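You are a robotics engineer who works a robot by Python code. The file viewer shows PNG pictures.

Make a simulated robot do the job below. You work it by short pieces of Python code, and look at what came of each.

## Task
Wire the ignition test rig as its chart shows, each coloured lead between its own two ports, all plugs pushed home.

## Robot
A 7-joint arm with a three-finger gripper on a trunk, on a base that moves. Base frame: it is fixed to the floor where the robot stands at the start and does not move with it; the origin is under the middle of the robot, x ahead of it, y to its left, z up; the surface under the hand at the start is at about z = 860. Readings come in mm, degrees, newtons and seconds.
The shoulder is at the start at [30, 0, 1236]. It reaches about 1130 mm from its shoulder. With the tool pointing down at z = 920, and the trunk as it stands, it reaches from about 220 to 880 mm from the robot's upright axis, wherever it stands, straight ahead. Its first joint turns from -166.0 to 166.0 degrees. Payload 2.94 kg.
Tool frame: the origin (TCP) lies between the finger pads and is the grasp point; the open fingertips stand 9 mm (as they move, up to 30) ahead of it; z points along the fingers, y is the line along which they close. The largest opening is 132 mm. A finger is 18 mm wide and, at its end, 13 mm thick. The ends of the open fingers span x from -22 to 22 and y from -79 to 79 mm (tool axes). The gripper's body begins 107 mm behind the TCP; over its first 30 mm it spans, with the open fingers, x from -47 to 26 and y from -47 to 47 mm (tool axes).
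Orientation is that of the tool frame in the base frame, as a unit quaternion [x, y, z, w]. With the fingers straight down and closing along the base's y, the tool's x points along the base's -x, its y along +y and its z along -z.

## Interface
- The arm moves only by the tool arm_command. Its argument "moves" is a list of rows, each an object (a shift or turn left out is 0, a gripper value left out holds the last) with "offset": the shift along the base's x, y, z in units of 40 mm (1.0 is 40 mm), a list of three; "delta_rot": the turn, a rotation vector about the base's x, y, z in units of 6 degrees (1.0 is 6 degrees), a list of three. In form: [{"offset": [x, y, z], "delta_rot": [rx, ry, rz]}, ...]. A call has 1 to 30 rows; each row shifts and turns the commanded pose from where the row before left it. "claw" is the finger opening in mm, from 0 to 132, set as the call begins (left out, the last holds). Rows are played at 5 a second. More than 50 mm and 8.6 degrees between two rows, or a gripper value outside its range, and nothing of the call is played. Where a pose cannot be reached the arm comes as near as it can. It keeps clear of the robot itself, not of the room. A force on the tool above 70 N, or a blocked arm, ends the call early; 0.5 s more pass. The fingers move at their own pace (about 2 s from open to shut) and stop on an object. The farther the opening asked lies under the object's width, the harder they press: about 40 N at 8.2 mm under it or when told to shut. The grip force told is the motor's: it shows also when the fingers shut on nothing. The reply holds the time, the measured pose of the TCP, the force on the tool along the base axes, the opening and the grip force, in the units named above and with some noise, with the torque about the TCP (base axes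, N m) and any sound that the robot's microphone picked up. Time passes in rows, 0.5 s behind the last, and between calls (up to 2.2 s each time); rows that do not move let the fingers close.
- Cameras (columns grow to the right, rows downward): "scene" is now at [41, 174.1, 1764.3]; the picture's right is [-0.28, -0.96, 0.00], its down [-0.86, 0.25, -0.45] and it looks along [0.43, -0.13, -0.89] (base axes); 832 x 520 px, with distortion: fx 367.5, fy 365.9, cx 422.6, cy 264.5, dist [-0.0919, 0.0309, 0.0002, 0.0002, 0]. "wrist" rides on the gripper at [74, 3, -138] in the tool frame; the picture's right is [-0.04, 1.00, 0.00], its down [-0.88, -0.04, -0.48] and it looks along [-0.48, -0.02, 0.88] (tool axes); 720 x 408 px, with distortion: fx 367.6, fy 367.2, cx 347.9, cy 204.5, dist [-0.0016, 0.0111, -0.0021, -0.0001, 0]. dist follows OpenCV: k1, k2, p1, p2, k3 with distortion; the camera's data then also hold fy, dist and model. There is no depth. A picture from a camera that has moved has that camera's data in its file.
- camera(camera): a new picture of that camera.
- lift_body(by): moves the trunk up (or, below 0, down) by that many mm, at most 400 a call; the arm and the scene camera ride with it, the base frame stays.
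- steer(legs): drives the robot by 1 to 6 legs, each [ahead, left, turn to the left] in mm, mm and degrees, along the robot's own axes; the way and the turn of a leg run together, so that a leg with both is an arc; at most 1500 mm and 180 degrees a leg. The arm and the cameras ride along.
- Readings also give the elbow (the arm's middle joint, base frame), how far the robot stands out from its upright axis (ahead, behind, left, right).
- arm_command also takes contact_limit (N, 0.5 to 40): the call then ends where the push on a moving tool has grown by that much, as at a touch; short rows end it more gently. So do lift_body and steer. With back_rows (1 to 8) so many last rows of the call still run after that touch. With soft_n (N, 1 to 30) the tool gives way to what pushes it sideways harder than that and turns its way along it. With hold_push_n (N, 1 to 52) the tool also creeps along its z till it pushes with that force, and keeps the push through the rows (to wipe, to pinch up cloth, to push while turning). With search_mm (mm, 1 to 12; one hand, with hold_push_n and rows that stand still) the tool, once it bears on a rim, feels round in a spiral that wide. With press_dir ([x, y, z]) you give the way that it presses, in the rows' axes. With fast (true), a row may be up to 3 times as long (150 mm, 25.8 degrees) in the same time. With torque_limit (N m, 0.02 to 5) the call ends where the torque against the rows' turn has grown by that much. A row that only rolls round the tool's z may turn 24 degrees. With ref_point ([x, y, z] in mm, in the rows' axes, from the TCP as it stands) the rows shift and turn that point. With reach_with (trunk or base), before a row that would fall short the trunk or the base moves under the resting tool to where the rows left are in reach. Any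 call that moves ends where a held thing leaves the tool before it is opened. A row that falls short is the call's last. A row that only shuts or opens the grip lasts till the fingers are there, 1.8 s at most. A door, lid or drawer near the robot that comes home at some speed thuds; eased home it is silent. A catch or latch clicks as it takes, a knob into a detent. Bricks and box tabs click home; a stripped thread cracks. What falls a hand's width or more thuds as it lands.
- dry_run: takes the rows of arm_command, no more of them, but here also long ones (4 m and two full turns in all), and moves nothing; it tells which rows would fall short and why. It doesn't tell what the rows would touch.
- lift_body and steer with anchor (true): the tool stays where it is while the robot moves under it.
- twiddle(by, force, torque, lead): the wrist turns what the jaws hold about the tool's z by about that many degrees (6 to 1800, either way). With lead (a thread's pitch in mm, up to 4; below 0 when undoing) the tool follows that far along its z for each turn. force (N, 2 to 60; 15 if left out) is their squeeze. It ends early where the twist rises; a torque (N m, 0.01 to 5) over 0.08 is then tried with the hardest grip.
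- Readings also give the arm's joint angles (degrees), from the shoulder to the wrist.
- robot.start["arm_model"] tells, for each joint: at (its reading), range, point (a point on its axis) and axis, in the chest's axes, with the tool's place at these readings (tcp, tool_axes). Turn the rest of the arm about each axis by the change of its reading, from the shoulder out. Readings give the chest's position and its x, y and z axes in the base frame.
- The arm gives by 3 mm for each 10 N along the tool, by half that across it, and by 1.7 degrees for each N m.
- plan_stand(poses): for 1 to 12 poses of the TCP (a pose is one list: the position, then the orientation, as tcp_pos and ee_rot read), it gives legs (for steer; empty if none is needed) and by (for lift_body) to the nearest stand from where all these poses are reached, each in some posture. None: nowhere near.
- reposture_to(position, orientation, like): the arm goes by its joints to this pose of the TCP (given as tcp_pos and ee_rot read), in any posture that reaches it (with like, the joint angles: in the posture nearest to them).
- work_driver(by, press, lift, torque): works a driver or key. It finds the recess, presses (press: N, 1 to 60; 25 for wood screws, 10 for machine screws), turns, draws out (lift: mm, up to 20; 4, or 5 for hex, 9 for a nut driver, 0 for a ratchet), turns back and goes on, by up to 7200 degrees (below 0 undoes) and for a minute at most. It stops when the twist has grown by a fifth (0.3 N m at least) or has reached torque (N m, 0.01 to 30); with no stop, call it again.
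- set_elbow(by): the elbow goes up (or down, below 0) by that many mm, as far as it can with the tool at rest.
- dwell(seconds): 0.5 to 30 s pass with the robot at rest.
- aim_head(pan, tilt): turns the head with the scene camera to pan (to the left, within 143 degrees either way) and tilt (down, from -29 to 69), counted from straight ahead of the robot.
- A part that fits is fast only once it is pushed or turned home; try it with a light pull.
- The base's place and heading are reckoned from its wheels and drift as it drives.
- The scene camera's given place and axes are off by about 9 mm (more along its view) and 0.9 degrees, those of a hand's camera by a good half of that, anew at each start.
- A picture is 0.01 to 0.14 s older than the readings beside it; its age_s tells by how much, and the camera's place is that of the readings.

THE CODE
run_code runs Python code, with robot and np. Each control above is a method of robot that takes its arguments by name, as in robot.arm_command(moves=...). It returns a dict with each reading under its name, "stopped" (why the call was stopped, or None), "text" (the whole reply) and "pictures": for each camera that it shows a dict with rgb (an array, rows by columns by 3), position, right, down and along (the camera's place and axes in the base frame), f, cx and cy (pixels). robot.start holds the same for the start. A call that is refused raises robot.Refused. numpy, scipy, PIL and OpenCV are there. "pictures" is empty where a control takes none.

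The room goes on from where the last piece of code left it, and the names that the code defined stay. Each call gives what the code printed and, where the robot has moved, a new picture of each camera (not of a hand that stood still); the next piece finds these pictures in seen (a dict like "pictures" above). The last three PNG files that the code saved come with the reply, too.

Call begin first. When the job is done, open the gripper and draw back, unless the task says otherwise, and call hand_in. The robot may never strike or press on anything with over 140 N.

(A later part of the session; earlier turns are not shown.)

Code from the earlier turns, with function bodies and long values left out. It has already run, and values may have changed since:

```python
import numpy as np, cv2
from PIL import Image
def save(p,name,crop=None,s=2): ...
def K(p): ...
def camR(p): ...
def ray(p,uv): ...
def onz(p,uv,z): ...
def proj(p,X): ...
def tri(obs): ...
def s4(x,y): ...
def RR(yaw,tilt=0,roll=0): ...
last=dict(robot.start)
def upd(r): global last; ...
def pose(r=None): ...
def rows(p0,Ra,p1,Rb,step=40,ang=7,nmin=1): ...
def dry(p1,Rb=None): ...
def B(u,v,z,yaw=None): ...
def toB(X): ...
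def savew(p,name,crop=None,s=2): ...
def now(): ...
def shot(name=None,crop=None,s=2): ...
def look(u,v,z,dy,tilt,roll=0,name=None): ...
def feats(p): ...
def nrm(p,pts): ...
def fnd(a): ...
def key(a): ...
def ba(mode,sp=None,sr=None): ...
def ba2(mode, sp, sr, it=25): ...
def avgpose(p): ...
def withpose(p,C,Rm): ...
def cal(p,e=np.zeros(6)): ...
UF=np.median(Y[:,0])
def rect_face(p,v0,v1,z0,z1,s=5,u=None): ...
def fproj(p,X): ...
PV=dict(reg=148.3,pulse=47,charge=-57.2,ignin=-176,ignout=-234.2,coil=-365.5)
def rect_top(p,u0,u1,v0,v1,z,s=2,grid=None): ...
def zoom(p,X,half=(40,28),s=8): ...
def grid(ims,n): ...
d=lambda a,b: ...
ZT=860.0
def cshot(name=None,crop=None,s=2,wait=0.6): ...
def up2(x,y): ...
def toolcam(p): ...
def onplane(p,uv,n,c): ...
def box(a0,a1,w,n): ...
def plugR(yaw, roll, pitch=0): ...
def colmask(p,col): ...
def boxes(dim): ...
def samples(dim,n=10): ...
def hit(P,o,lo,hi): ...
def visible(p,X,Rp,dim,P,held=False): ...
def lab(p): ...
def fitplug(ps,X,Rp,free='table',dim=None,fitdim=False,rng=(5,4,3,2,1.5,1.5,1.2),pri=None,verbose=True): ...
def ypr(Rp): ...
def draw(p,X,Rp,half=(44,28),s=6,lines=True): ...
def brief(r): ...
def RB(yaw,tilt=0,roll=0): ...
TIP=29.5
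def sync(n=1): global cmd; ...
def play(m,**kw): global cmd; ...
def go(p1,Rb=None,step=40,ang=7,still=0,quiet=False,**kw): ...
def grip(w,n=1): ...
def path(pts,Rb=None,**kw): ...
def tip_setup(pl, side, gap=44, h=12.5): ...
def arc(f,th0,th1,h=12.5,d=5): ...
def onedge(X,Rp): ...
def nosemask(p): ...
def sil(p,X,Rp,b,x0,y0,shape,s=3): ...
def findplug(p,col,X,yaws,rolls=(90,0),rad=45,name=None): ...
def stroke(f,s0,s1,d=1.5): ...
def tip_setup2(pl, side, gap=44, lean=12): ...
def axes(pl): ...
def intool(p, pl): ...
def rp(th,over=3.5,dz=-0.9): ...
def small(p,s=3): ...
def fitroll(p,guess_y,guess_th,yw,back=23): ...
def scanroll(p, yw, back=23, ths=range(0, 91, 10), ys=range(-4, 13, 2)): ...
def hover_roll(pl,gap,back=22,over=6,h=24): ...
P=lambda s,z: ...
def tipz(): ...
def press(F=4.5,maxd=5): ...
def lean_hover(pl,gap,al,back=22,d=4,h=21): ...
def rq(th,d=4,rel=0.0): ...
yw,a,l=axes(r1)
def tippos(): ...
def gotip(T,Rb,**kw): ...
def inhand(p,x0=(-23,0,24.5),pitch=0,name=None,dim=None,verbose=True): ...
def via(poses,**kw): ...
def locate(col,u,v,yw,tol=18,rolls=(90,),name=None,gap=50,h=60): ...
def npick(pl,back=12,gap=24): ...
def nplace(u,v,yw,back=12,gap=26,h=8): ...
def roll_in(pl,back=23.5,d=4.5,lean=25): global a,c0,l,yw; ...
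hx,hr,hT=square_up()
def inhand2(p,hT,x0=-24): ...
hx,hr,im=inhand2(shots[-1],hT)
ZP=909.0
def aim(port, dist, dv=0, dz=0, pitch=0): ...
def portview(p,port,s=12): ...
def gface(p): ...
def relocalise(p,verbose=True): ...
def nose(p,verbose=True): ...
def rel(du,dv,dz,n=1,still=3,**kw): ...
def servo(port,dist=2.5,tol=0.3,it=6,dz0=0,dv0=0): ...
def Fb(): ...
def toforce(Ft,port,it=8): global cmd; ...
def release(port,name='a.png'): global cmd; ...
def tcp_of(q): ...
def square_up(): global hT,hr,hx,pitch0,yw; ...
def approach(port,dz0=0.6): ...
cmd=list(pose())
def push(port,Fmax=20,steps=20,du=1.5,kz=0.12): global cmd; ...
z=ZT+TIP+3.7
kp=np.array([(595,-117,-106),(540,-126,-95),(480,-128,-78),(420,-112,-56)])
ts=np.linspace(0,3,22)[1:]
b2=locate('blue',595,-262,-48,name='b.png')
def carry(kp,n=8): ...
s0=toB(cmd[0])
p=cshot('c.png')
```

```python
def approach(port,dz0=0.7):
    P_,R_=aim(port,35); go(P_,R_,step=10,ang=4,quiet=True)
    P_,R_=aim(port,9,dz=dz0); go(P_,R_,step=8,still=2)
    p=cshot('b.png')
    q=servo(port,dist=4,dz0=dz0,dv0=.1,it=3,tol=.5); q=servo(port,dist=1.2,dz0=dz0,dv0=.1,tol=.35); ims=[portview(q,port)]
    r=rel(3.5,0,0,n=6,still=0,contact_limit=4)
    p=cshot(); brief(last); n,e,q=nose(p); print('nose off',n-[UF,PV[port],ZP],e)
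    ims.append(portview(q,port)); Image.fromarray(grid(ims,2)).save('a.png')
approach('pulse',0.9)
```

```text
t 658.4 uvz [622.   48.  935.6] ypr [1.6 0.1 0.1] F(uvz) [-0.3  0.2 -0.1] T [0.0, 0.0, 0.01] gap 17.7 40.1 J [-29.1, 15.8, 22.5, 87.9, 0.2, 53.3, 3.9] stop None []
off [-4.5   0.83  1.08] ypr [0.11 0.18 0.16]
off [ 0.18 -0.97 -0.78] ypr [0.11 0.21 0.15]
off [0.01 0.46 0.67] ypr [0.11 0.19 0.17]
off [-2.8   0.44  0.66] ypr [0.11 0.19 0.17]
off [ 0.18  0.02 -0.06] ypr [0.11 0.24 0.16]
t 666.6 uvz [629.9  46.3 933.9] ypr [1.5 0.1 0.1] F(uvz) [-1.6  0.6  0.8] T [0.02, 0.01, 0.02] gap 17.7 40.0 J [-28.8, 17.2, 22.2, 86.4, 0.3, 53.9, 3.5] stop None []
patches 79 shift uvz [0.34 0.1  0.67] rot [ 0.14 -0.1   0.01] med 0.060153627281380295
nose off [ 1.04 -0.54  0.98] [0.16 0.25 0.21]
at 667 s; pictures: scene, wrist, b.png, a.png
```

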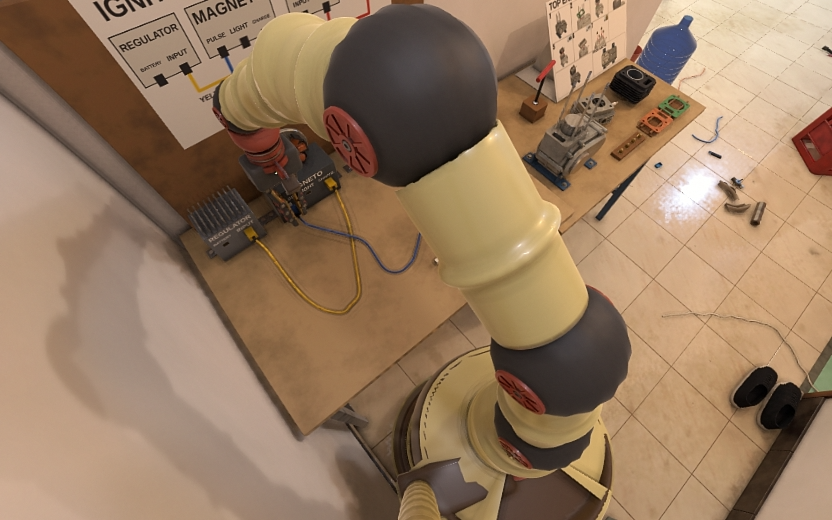

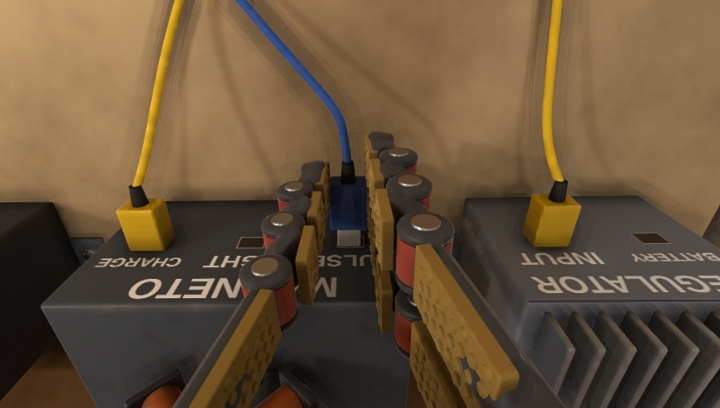

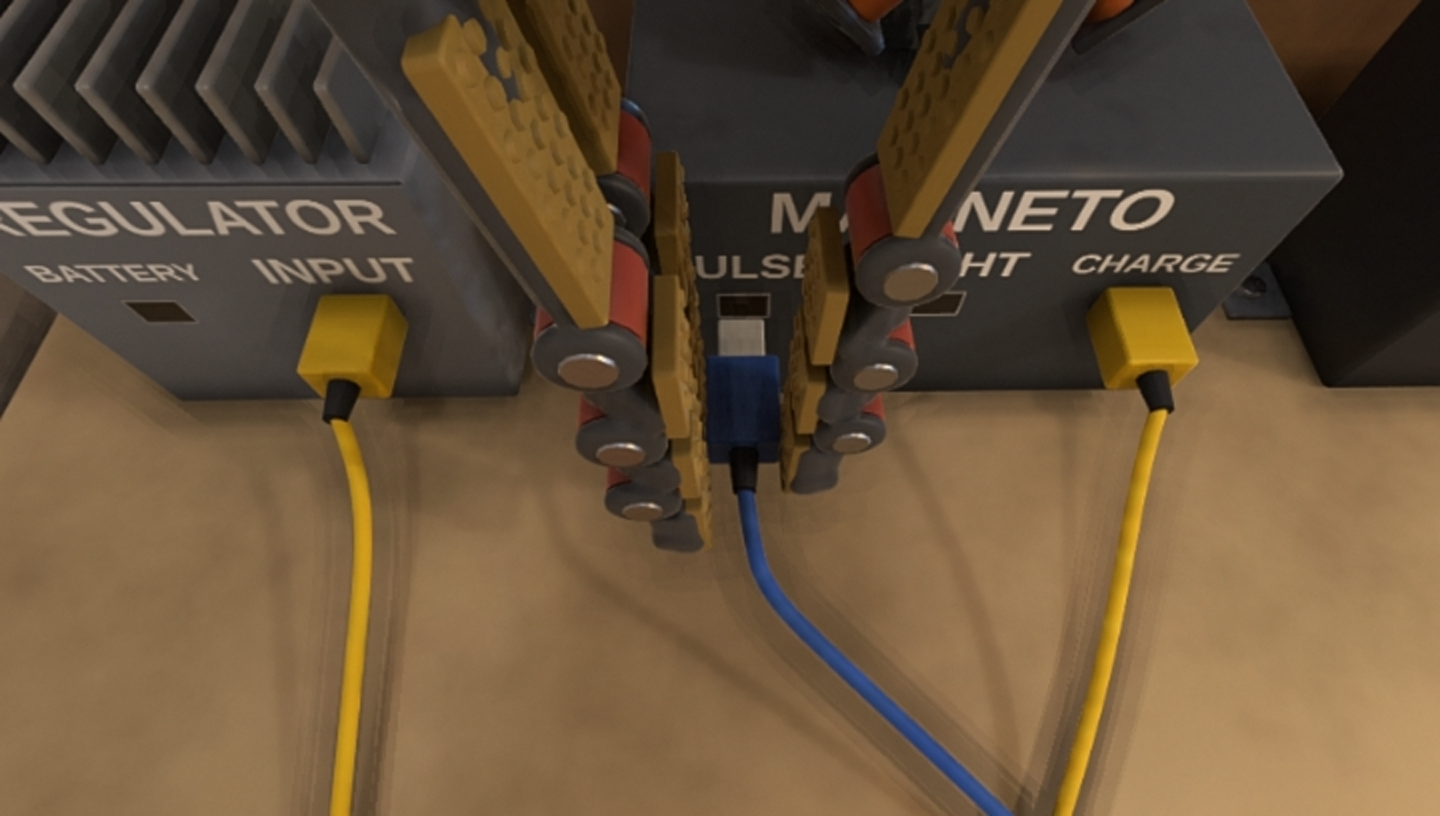

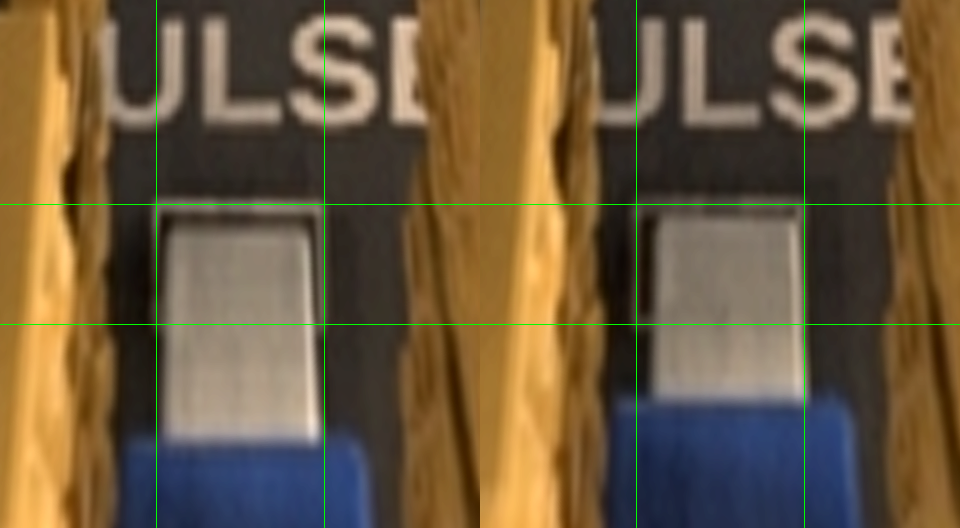

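```python
cmd=list(pose()); rel(0,0.5,-0.1,n=2)
push('pulse',Fmax=18)
```

```text
F [-2.2  0.1  3.2] T [0.02, -0.03, 0.02] nose [ 2.2 -0.1  0.9] [0.1 0.3 0.2]
F [-3.5  0.4  2.2] T [-0.02, 0.04, 0.0] nose [ 3.1 -0.1  1. ] [ 0.1 -0.2  0.1]
F [-4.3  1.1  2. ] T [0.01, 0.02, 0.04] nose [ 4.8 -0.1  1. ] [ 0.1 -0.2  0.1]
F [-5.1  0.6  1.8] T [0.04, 0.07, 0.05] nose [ 5.8 -0.1  1. ] [ 0.1 -0.3  0.1]
F [-7.8  0.4  2.7] T [-0.03, 0.08, 0.03] nose [ 6.8 -0.1  1. ] [ 0.1 -0.4  0.1]
F [-9.5  0.2  2.9] T [-0.06, 0.15, -0.01] nose [ 7.4 -0.1  1. ] [ 0.1 -0.5  0.1]
F [-11.    0.4   1.8] T [-0.07, 0.2, -0.02] nose [ 8.  -0.1  1. ] [ 0.1 -0.7  0.1]
F [-8.8  1.5  2. ] T [-0.02, 0.18, 0.01] nose [10.5 -0.2  1. ] [ 0.2 -0.6  0.2]
SOUND heard: snap
F [-9.7  0.2  2. ] T [-0.05, 0.17, -0.01] nose [12.2 -0.2  1. ] [ 0.1 -0.7  0.1]
F [-12.4   0.4   2.6] T [-0.09, 0.17, 0.0] nose [12.2 -0.2  1. ] [ 0.1 -0.8  0.1]
F [-15.4   1.8   2.9] T [-0.07, 0.21, 0.02] nose [12.2 -0.1  0.9] [ 0.1 -0.9  0.1]
F [-19.7  -0.1   2.3] T [-0.12, 0.34, 0.03] nose [12.2 -0.1  0.8] [ 0.  -1.2  0. ]
snap True
at 681 s; pictures: scene, wrist, a.png
```

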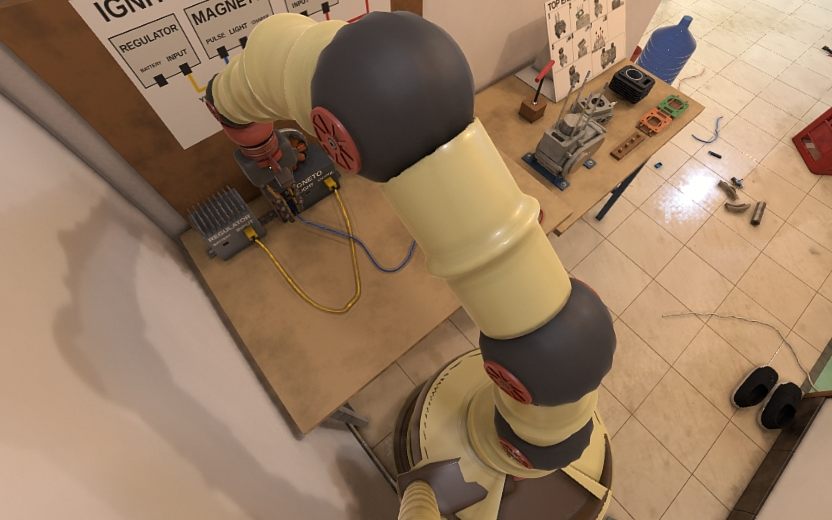

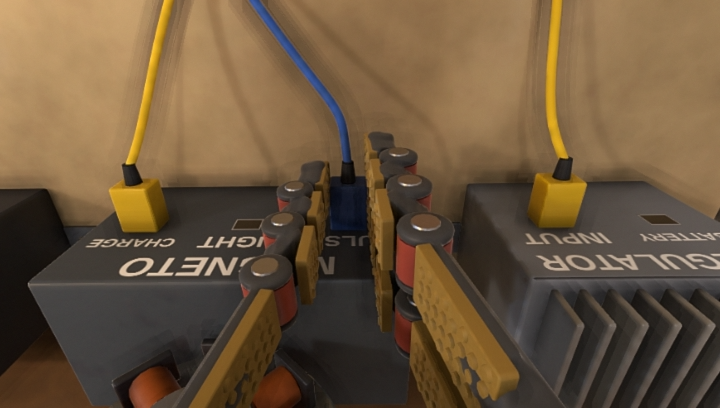

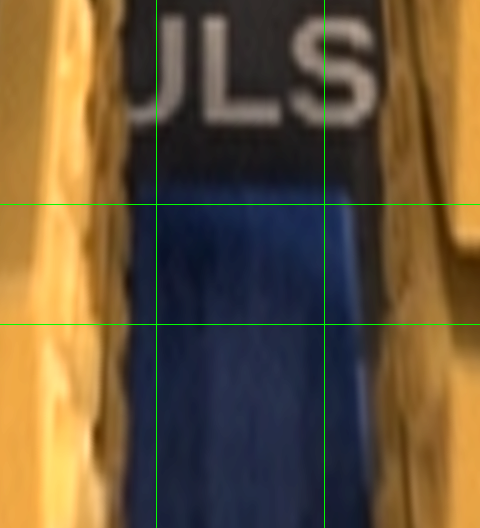

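```python
release('pulse')
grip(132,1)
go(B(540,-50,1050),RB(0),quiet=True)
go(B(430,-190,1120),RB(0,-12),still=2,quiet=True); p=cshot()
Image.fromarray(rect_top(p,230,700,-480,180,866,2.1,50)).save('c.png')
```

```text
F [ 3.4 -1.  -5.5] nose [12.1 -0.1  1.2] [-0.  -0.1  0.1]
F [-9.6 -0.9 -1.1] nose [12.2 -0.1  1.2] [ 0.  -0.6  0. ]
F [-1.1 -1.5 -1.4] nose [12.1 -0.1  1.2] [-0.  -0.2  0. ]
t 691.5 uvz [641.7  46.5 934.1] ypr [ 1.3 -0.   0.4] F(uvz) [ 0.  -0.9 -0.2] T [0.0, 0.0, -0.02] gap 31.4 0.1 J [-28.7, 18.7, 21.6, 84.5, 0.5, 54.9, 3.6] stop None []
patches 68 shift uvz [ 0.18 -0.65 -0.32] rot [0.1  0.01 0.08] med 0.05026310621224184
fit [665.2   46.75 909.01] ypr [-0.06 -3.41 -1.2 ] n 88 med 0.19 
body front from face [-1.95 -0.25  0.01]
at 702 s; pictures: scene, wrist, a.png, b.png, c.png
```

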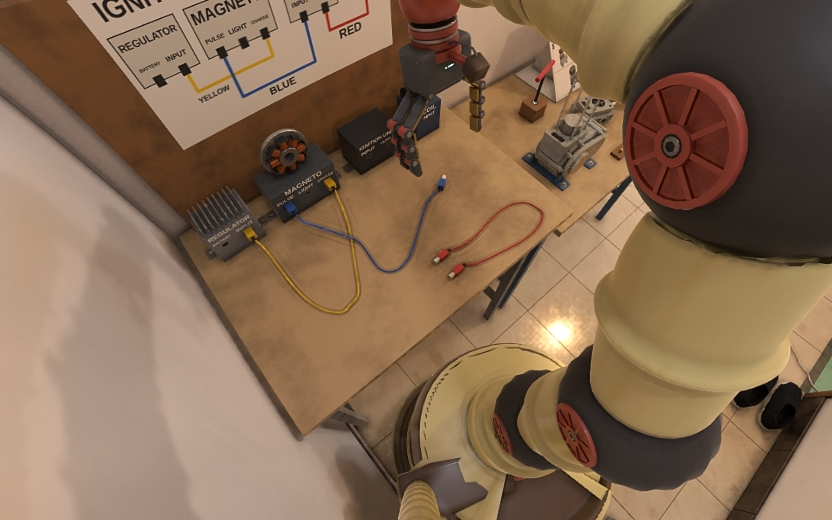

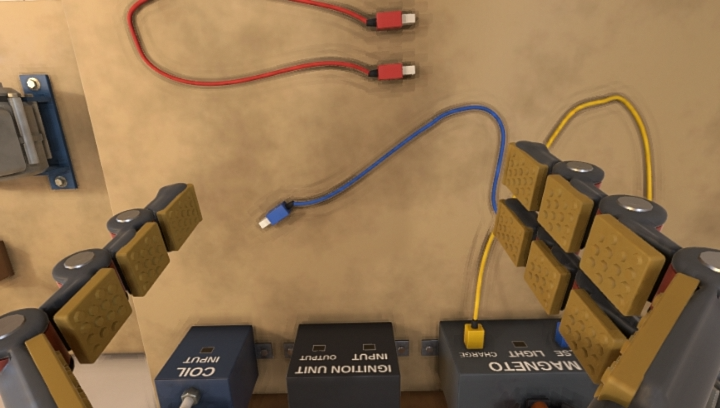

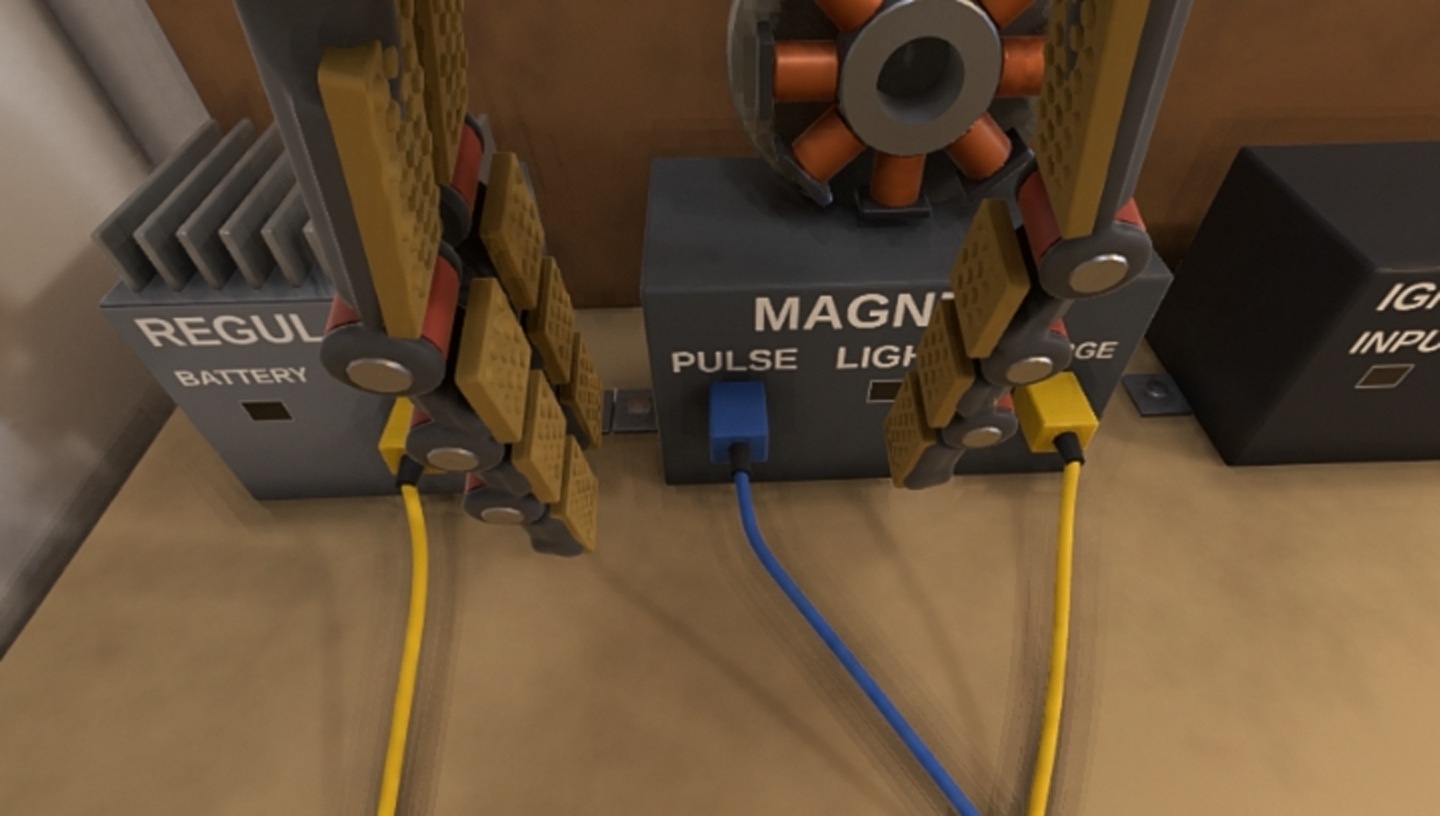

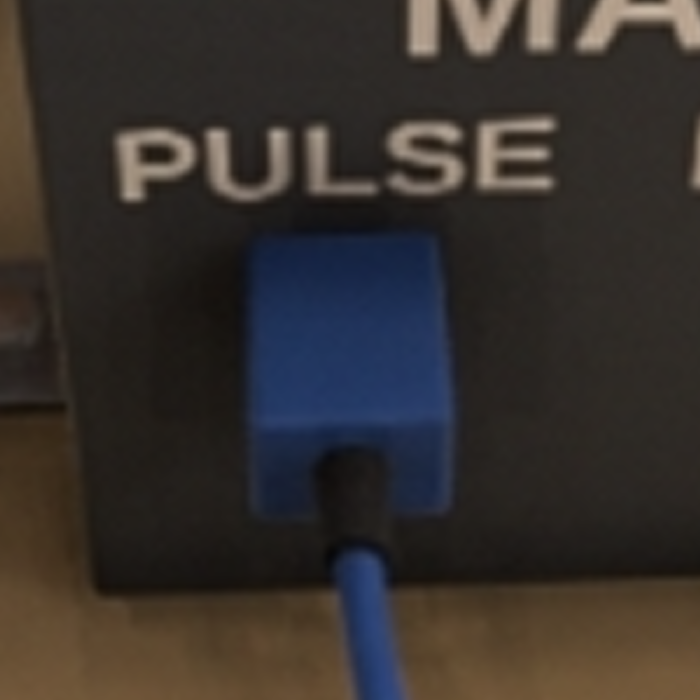

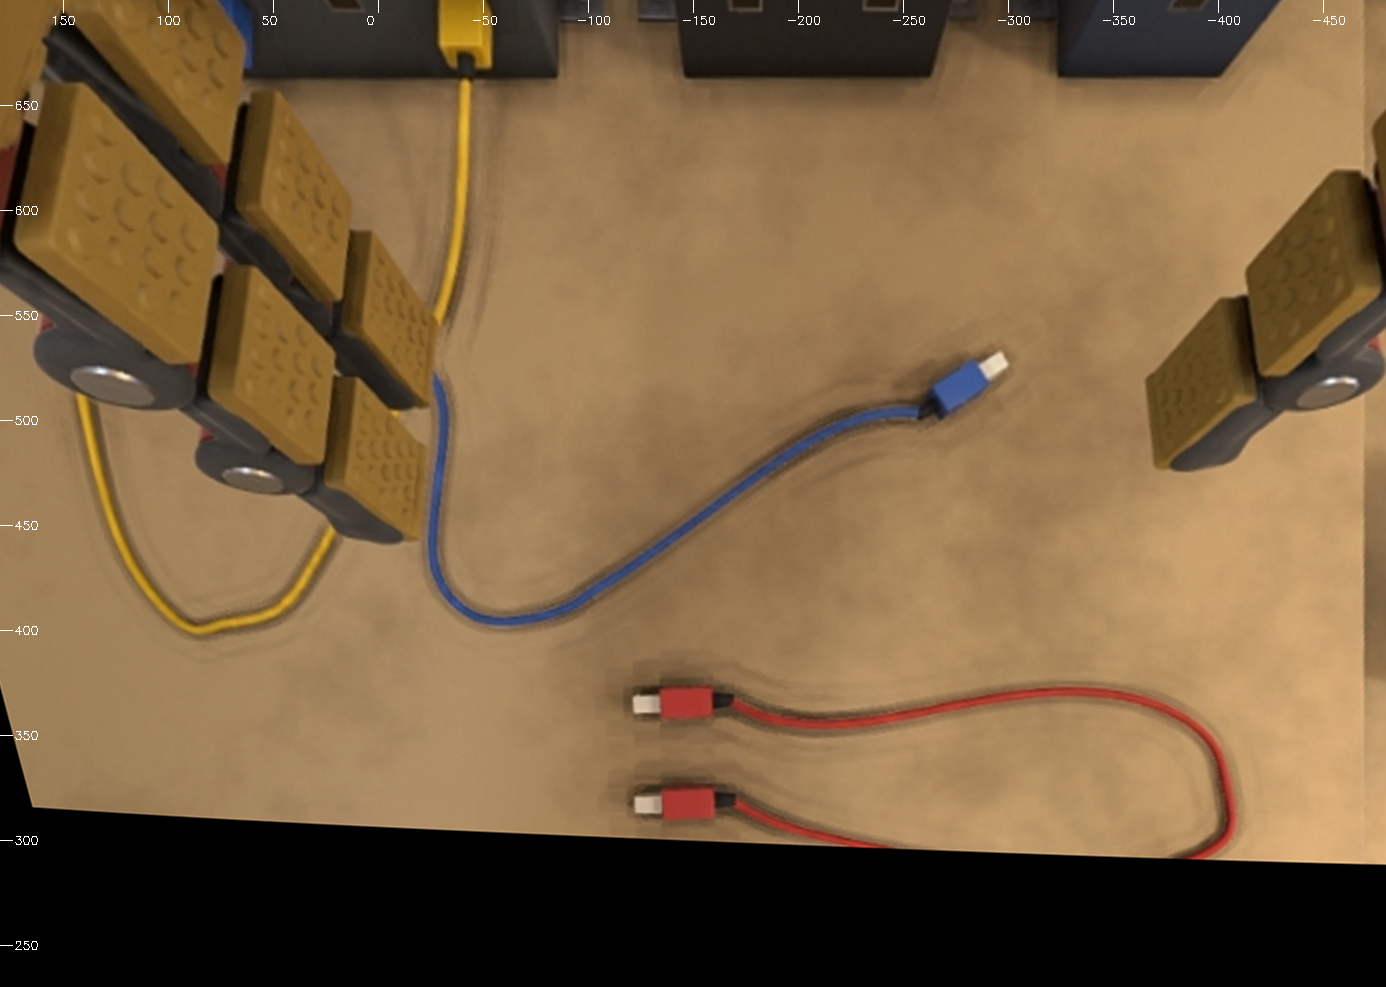

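```python
go(B(490,-260,1020),RB(-55),quiet=True)
b1=locate('blue',522,-289,-55,name='b.png')
roll_in(b1,back=24.5)
```

```text
[(-346, 90)]
fit [ 520.36 -285.61  868.6 ] ypr [-58.06  -0.    90.  ] n 102 med 0.08 
fit [ 520.07 -285.53  868.6 ] ypr [-57.05  -0.    90.  ] n 120 med 0.1 
corr [ 0.72 -1.    0.  ] edge h 20.654419692186707
t 716.9 uvz [ 491.1 -276.2  898.4] ypr [-58.    0.2  25.2] F(uvz) [-0.3 -0.   3.4] T [0.03, -0.06, 0.0] gap 20.4 0.3 J [18.1, 3.4, 34.4, 101.1, 39.1, 40.3, -13.8] stop None []
27 [ 0.6 -0.3  3. ] 20.9
35 [0.9 0.4 1.3] 20.3
41 [0.2 1.  2. ] 20.7
47 [-0.3 -0.2  0.4] 20.3
53 [ 0.1 -0.1  0.4] 20.3
at 725 s; pictures: scene, wrist, b.png, a.png
```

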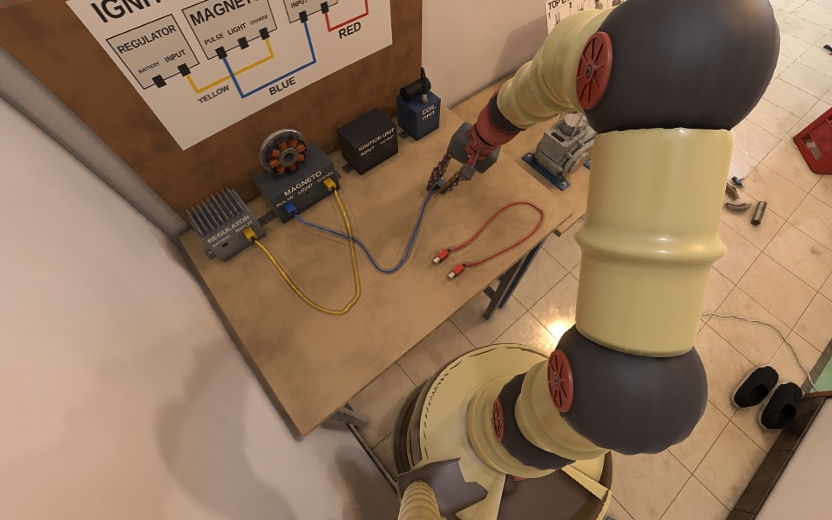

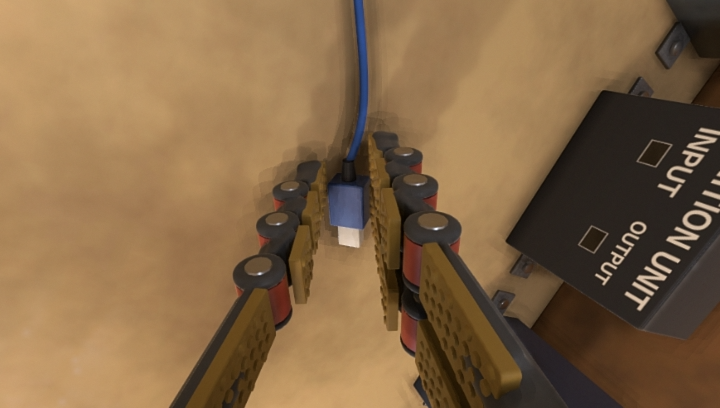

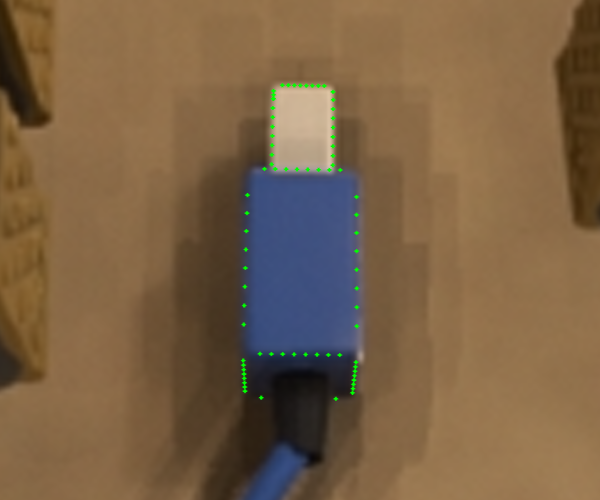

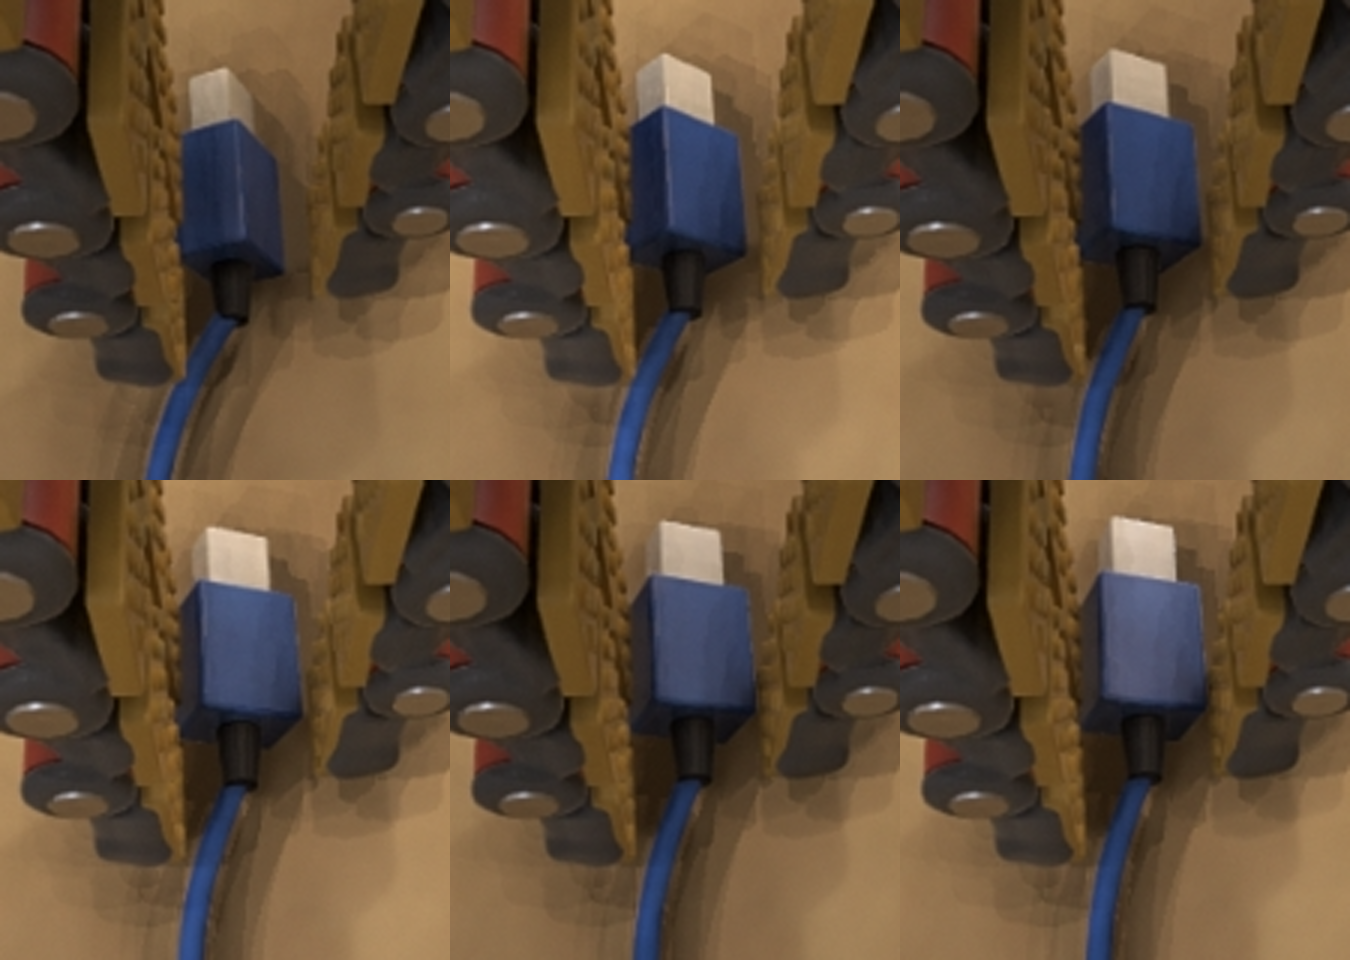

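```python
square_up()
s0=toB(cmd[0])
carry([(*s0,yw),(555,-220,940,-35),(585,-178,938,0)])
p=cshot('c.png')
```

```text
t 726.4 uvz [ 503.8 -267.1  896.2] ypr [-57.9  -0.2  25.1] F(uvz) [-0.1 -0.2  1.1] T [0.01, 0.0, 0.01] gap 20.1 18.0 J [16.3, 4.2, 34.3, 100.5, 39.2, 39.6, -12.2] stop None []
4 [0.8 0.7 3.4] 19.1 14.2
2 [0.1 1.1 2.8] 18.1 11.4
0.5 [-0.2  0.6  5.6] 18.1 11.3
-0.5 [-1.2  1.3  8.3] 18.1 11.7
t 736.7 uvz [ 514.5 -262.8  891.1] ypr [-57.2   0.3  -0. ] F(uvz) [-1.3  1.   8.3] T [-0.03, 0.01, -0.03] gap 18.1 39.9 J [3.6, 11.9, 26.8, 95.7, -0.3, 45.3, 30.3] stop None []
patches 4 shift uvz [0.28 0.61 0.2 ] rot [ 0.04 -0.03  0.07] med 0.027432450636467823
plug axis below TCP 24.020014470613887 raw 23.82599102562017 [-57.12   0.26  -0.04]
in hand [-23.89  -0.29  24.02] nose tip [-36.99  -0.66  24.02] ypr [-1.65 -0.   -0.  ]
t 739.8 uvz [ 513.8 -261.   918.5] ypr [-57.2   0.3  -0. ] F(uvz) [ 0.3 -0.3 -0.4] T [0.03, -0.01, -0.01] gap 18.1 39.8 J [3.6, 10.3, 25.4, 95.6, -0.2, 48.3, 30.2] stop None []
t 743.4 uvz [ 584.6 -177.3  938.3] ypr [ 0.2  0.1 -0. ] F(uvz) [-0.2  0.1 -1.2] T [0.01, 0.0, -0.02] gap 18.1 39.7 J [-6.8, 13.6, 23.3, 90.1, 0.2, 52.6, -17.0] stop None []
at 744 s; pictures: scene, wrist, a.png, b.png, c.png
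```

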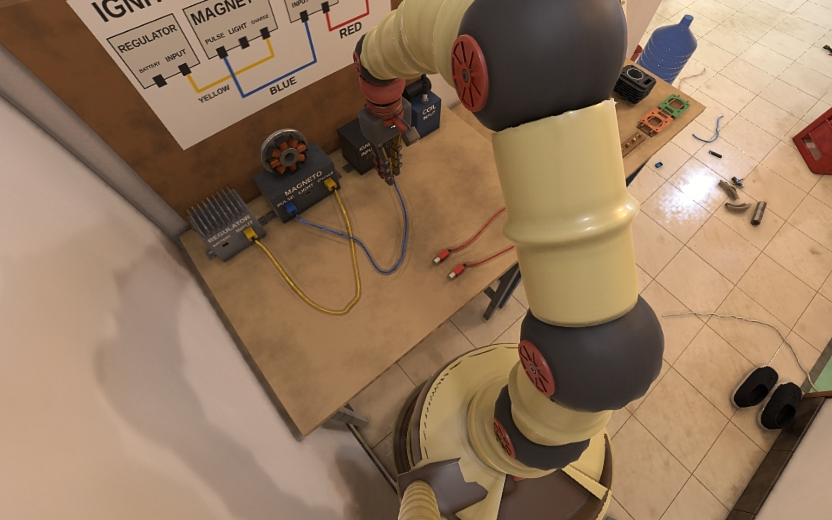

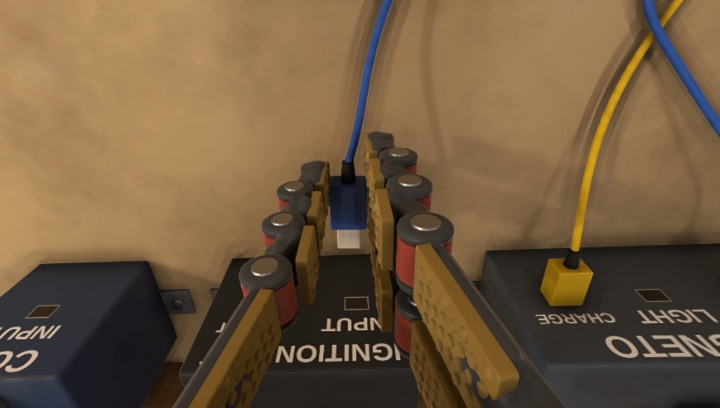

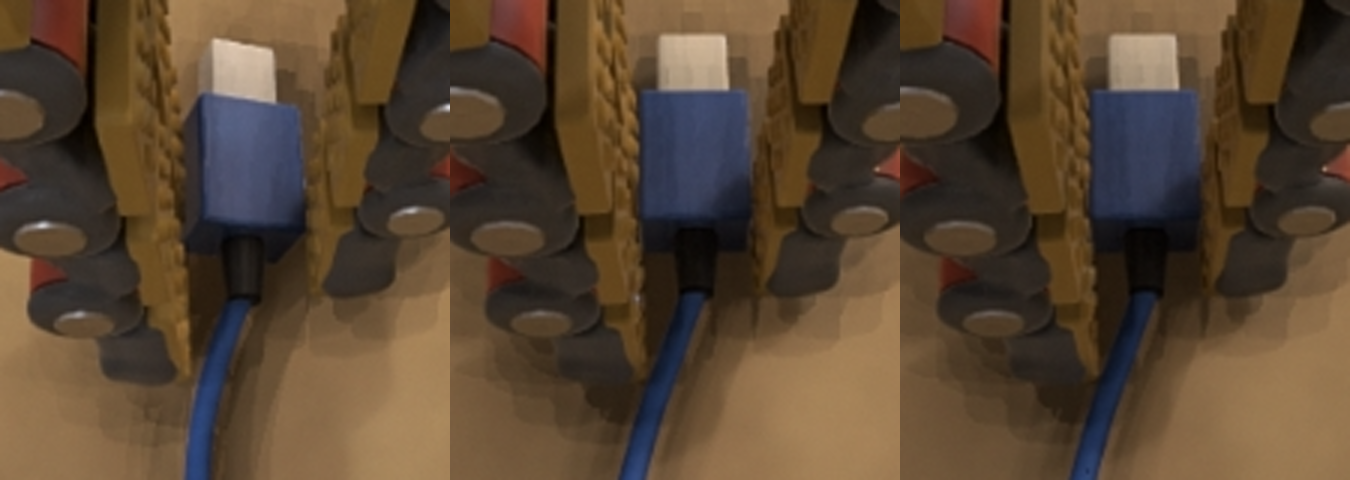

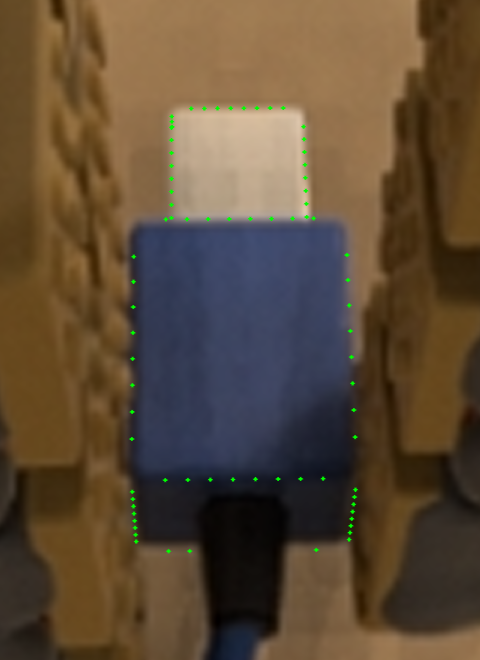

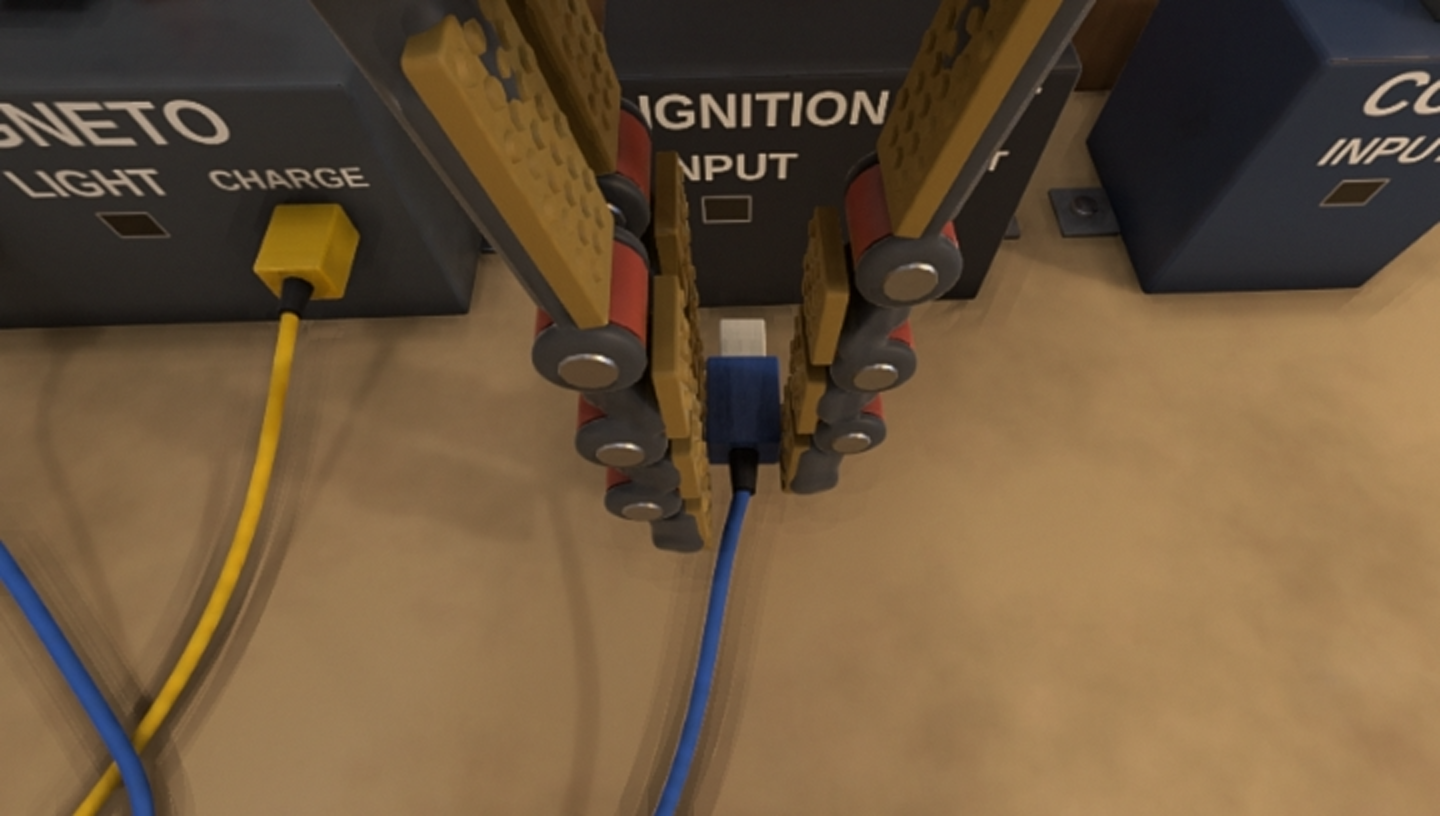

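```python
import inspect
print(hx,hr,hT)
approach('ignin',dz0=1.1)
```

```text
[-23.89  -0.29  24.02] [[-1.   -0.03 -0.  ]
 [-0.03  1.    0.  ]
 [ 0.    0.   -1.  ]] 24.020014470613887
t 746.3 uvz [ 621.5 -176.1  933.7] ypr [ 1.8  0.1 -0.4] F(uvz) [ 0.5  0.6 -0.4] T [-0.01, 0.01, 0.02] gap 18.1 39.7 J [-8.1, 18.4, 21.9, 84.7, -0.2, 54.5, -17.1] stop None []
off [-4.71  0.42 -0.26] ypr [ 0.09  0.2  -0.33]
off [ 0.36 -0.1  -0.31] ypr [ 0.09  0.25 -0.33]
off [-2.45 -0.1  -0.21] ypr [ 0.09  0.27 -0.33]
off [-0.98 -0.51 -0.73] ypr [ 0.1   0.2  -0.33]
off [0.41 0.02 0.52] ypr [ 0.09  0.18 -0.35]
off [ 0.36  0.32 -0.33] ypr [ 0.09  0.25 -0.33]
t 754.8 uvz [ 632.6 -176.3  934.9] ypr [ 1.8  0.  -0.4] F(uvz) [-1.5 -0.6 -0.4] T [0.0, 0.07, -0.02] gap 18.1 39.3 J [-8.3, 19.9, 21.3, 82.9, -0.3, 55.5, -16.8] stop None []
patches 51 shift uvz [-0.07  0.28 -0.42] rot [ 0.03 -0.12 -0.07] med 0.08778986612094286
nose off [ 1.87 -0.06  1.31] [ 0.06  0.09 -0.36]
at 755 s; pictures: scene, wrist, b.png, a.png
```

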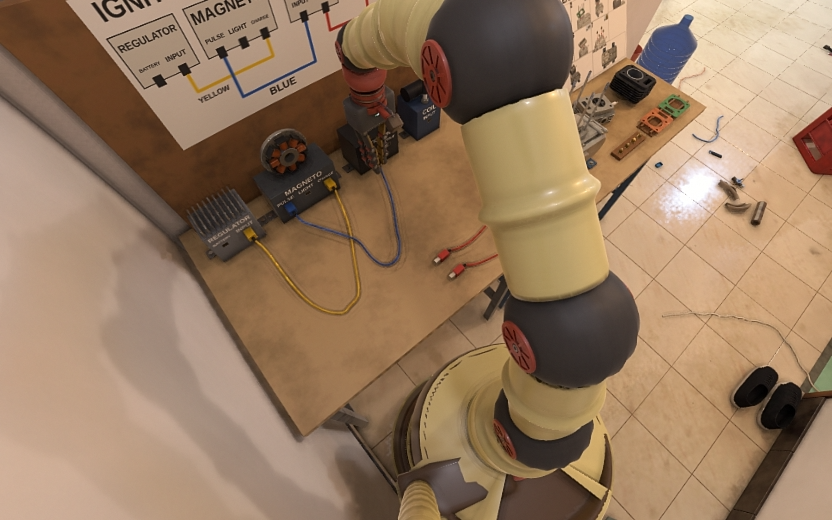

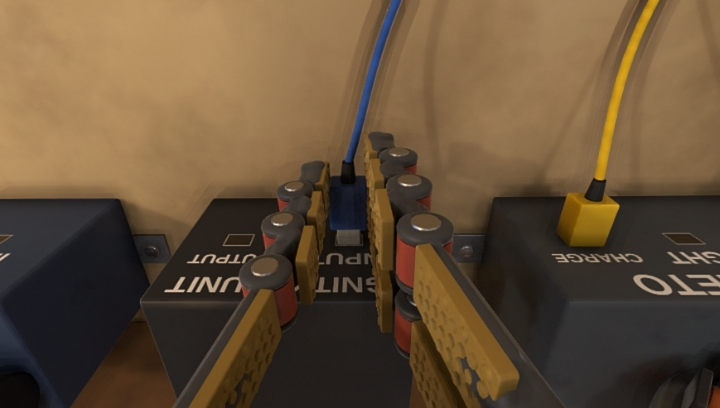

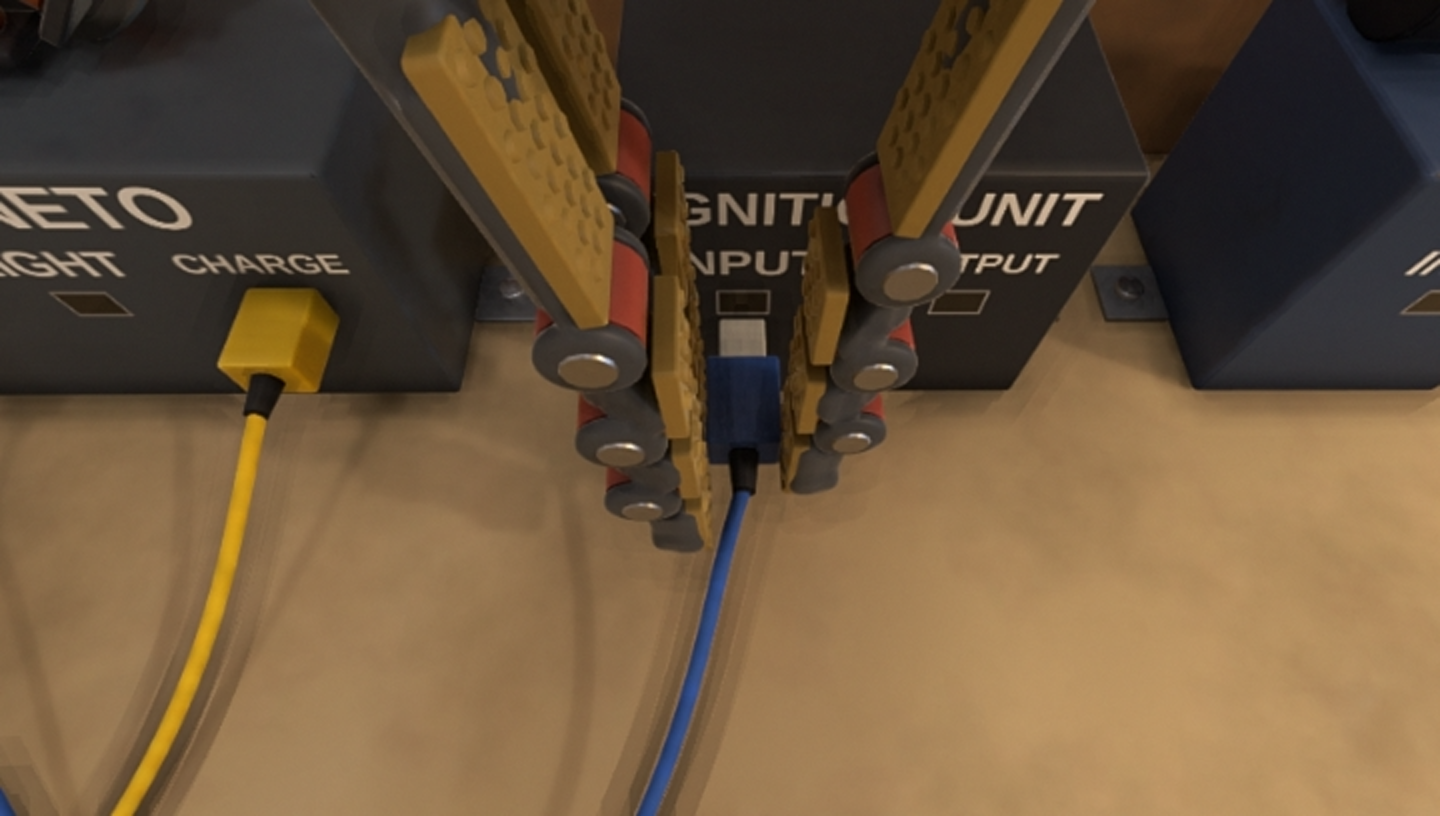

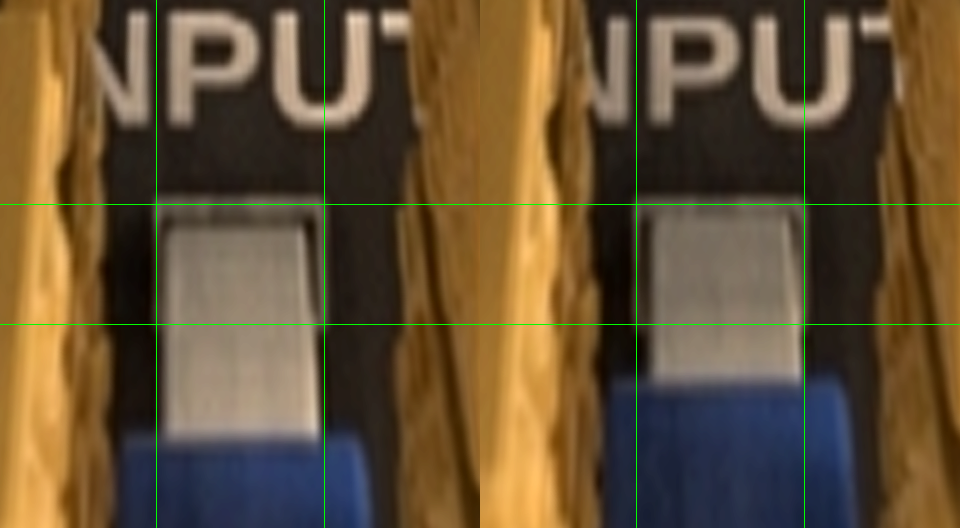

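```python
push('ignin',Fmax=18)
```

```text
F [-3.4 -0.8 -0.3] T [-0.04, 0.05, -0.03] nose [2.8 0.2 1.3] [ 0.   0.1 -0.4]
F [-3.3 -0.1 -0.2] T [-0.03, 0.04, 0.0] nose [4.8 0.2 1.3] [ 0.1  0.1 -0.3]
F [-3.9  0.5  1.2] T [-0.01, 0.01, -0.02] nose [5.7 0.1 1.2] [ 0.1  0.1 -0.3]
F [-5.7 -0.1  1.5] T [0.01, 0.08, 0.02] nose [6.3 0.1 1.2] [ 0.1 -0.1 -0.3]
F [-8.4 -0.2  0.9] T [-0.07, 0.14, -0.02] nose [7.1 0.1 1.3] [ 0.1 -0.3 -0.3]
F [-10.7   1.3   1.6] T [-0.07, 0.19, 0.04] nose [ 8.  -0.   1.3] [ 0.2 -0.4 -0.2]
F [-8.7  0.3  0.8] T [-0.06, 0.16, 0.01] nose [10.5 -0.1  1.3] [ 0.1 -0.3 -0.3]
SOUND heard: snap
F [-9.1  0.2  1.4] T [-0.06, 0.14, -0.02] nose [11.1 -0.1  1.2] [ 0.1 -0.3 -0.3]
F [-9.3 -0.1 -0.9] T [-0.09, 0.26, 0.04] nose [12.3 -0.1  1.2] [ 0.1 -0.5 -0.2]
F [-13.6  -0.3   1.4] T [-0.1, 0.21, -0.02] nose [12.3 -0.1  1.2] [ 0.  -0.5 -0.2]
F [-18.4   0.1   2.5] T [-0.13, 0.27, 0.0] nose [12.3 -0.1  1.1] [ 0.  -0.7 -0.2]
snap True
at 767 s; pictures: scene, wrist, a.png
```

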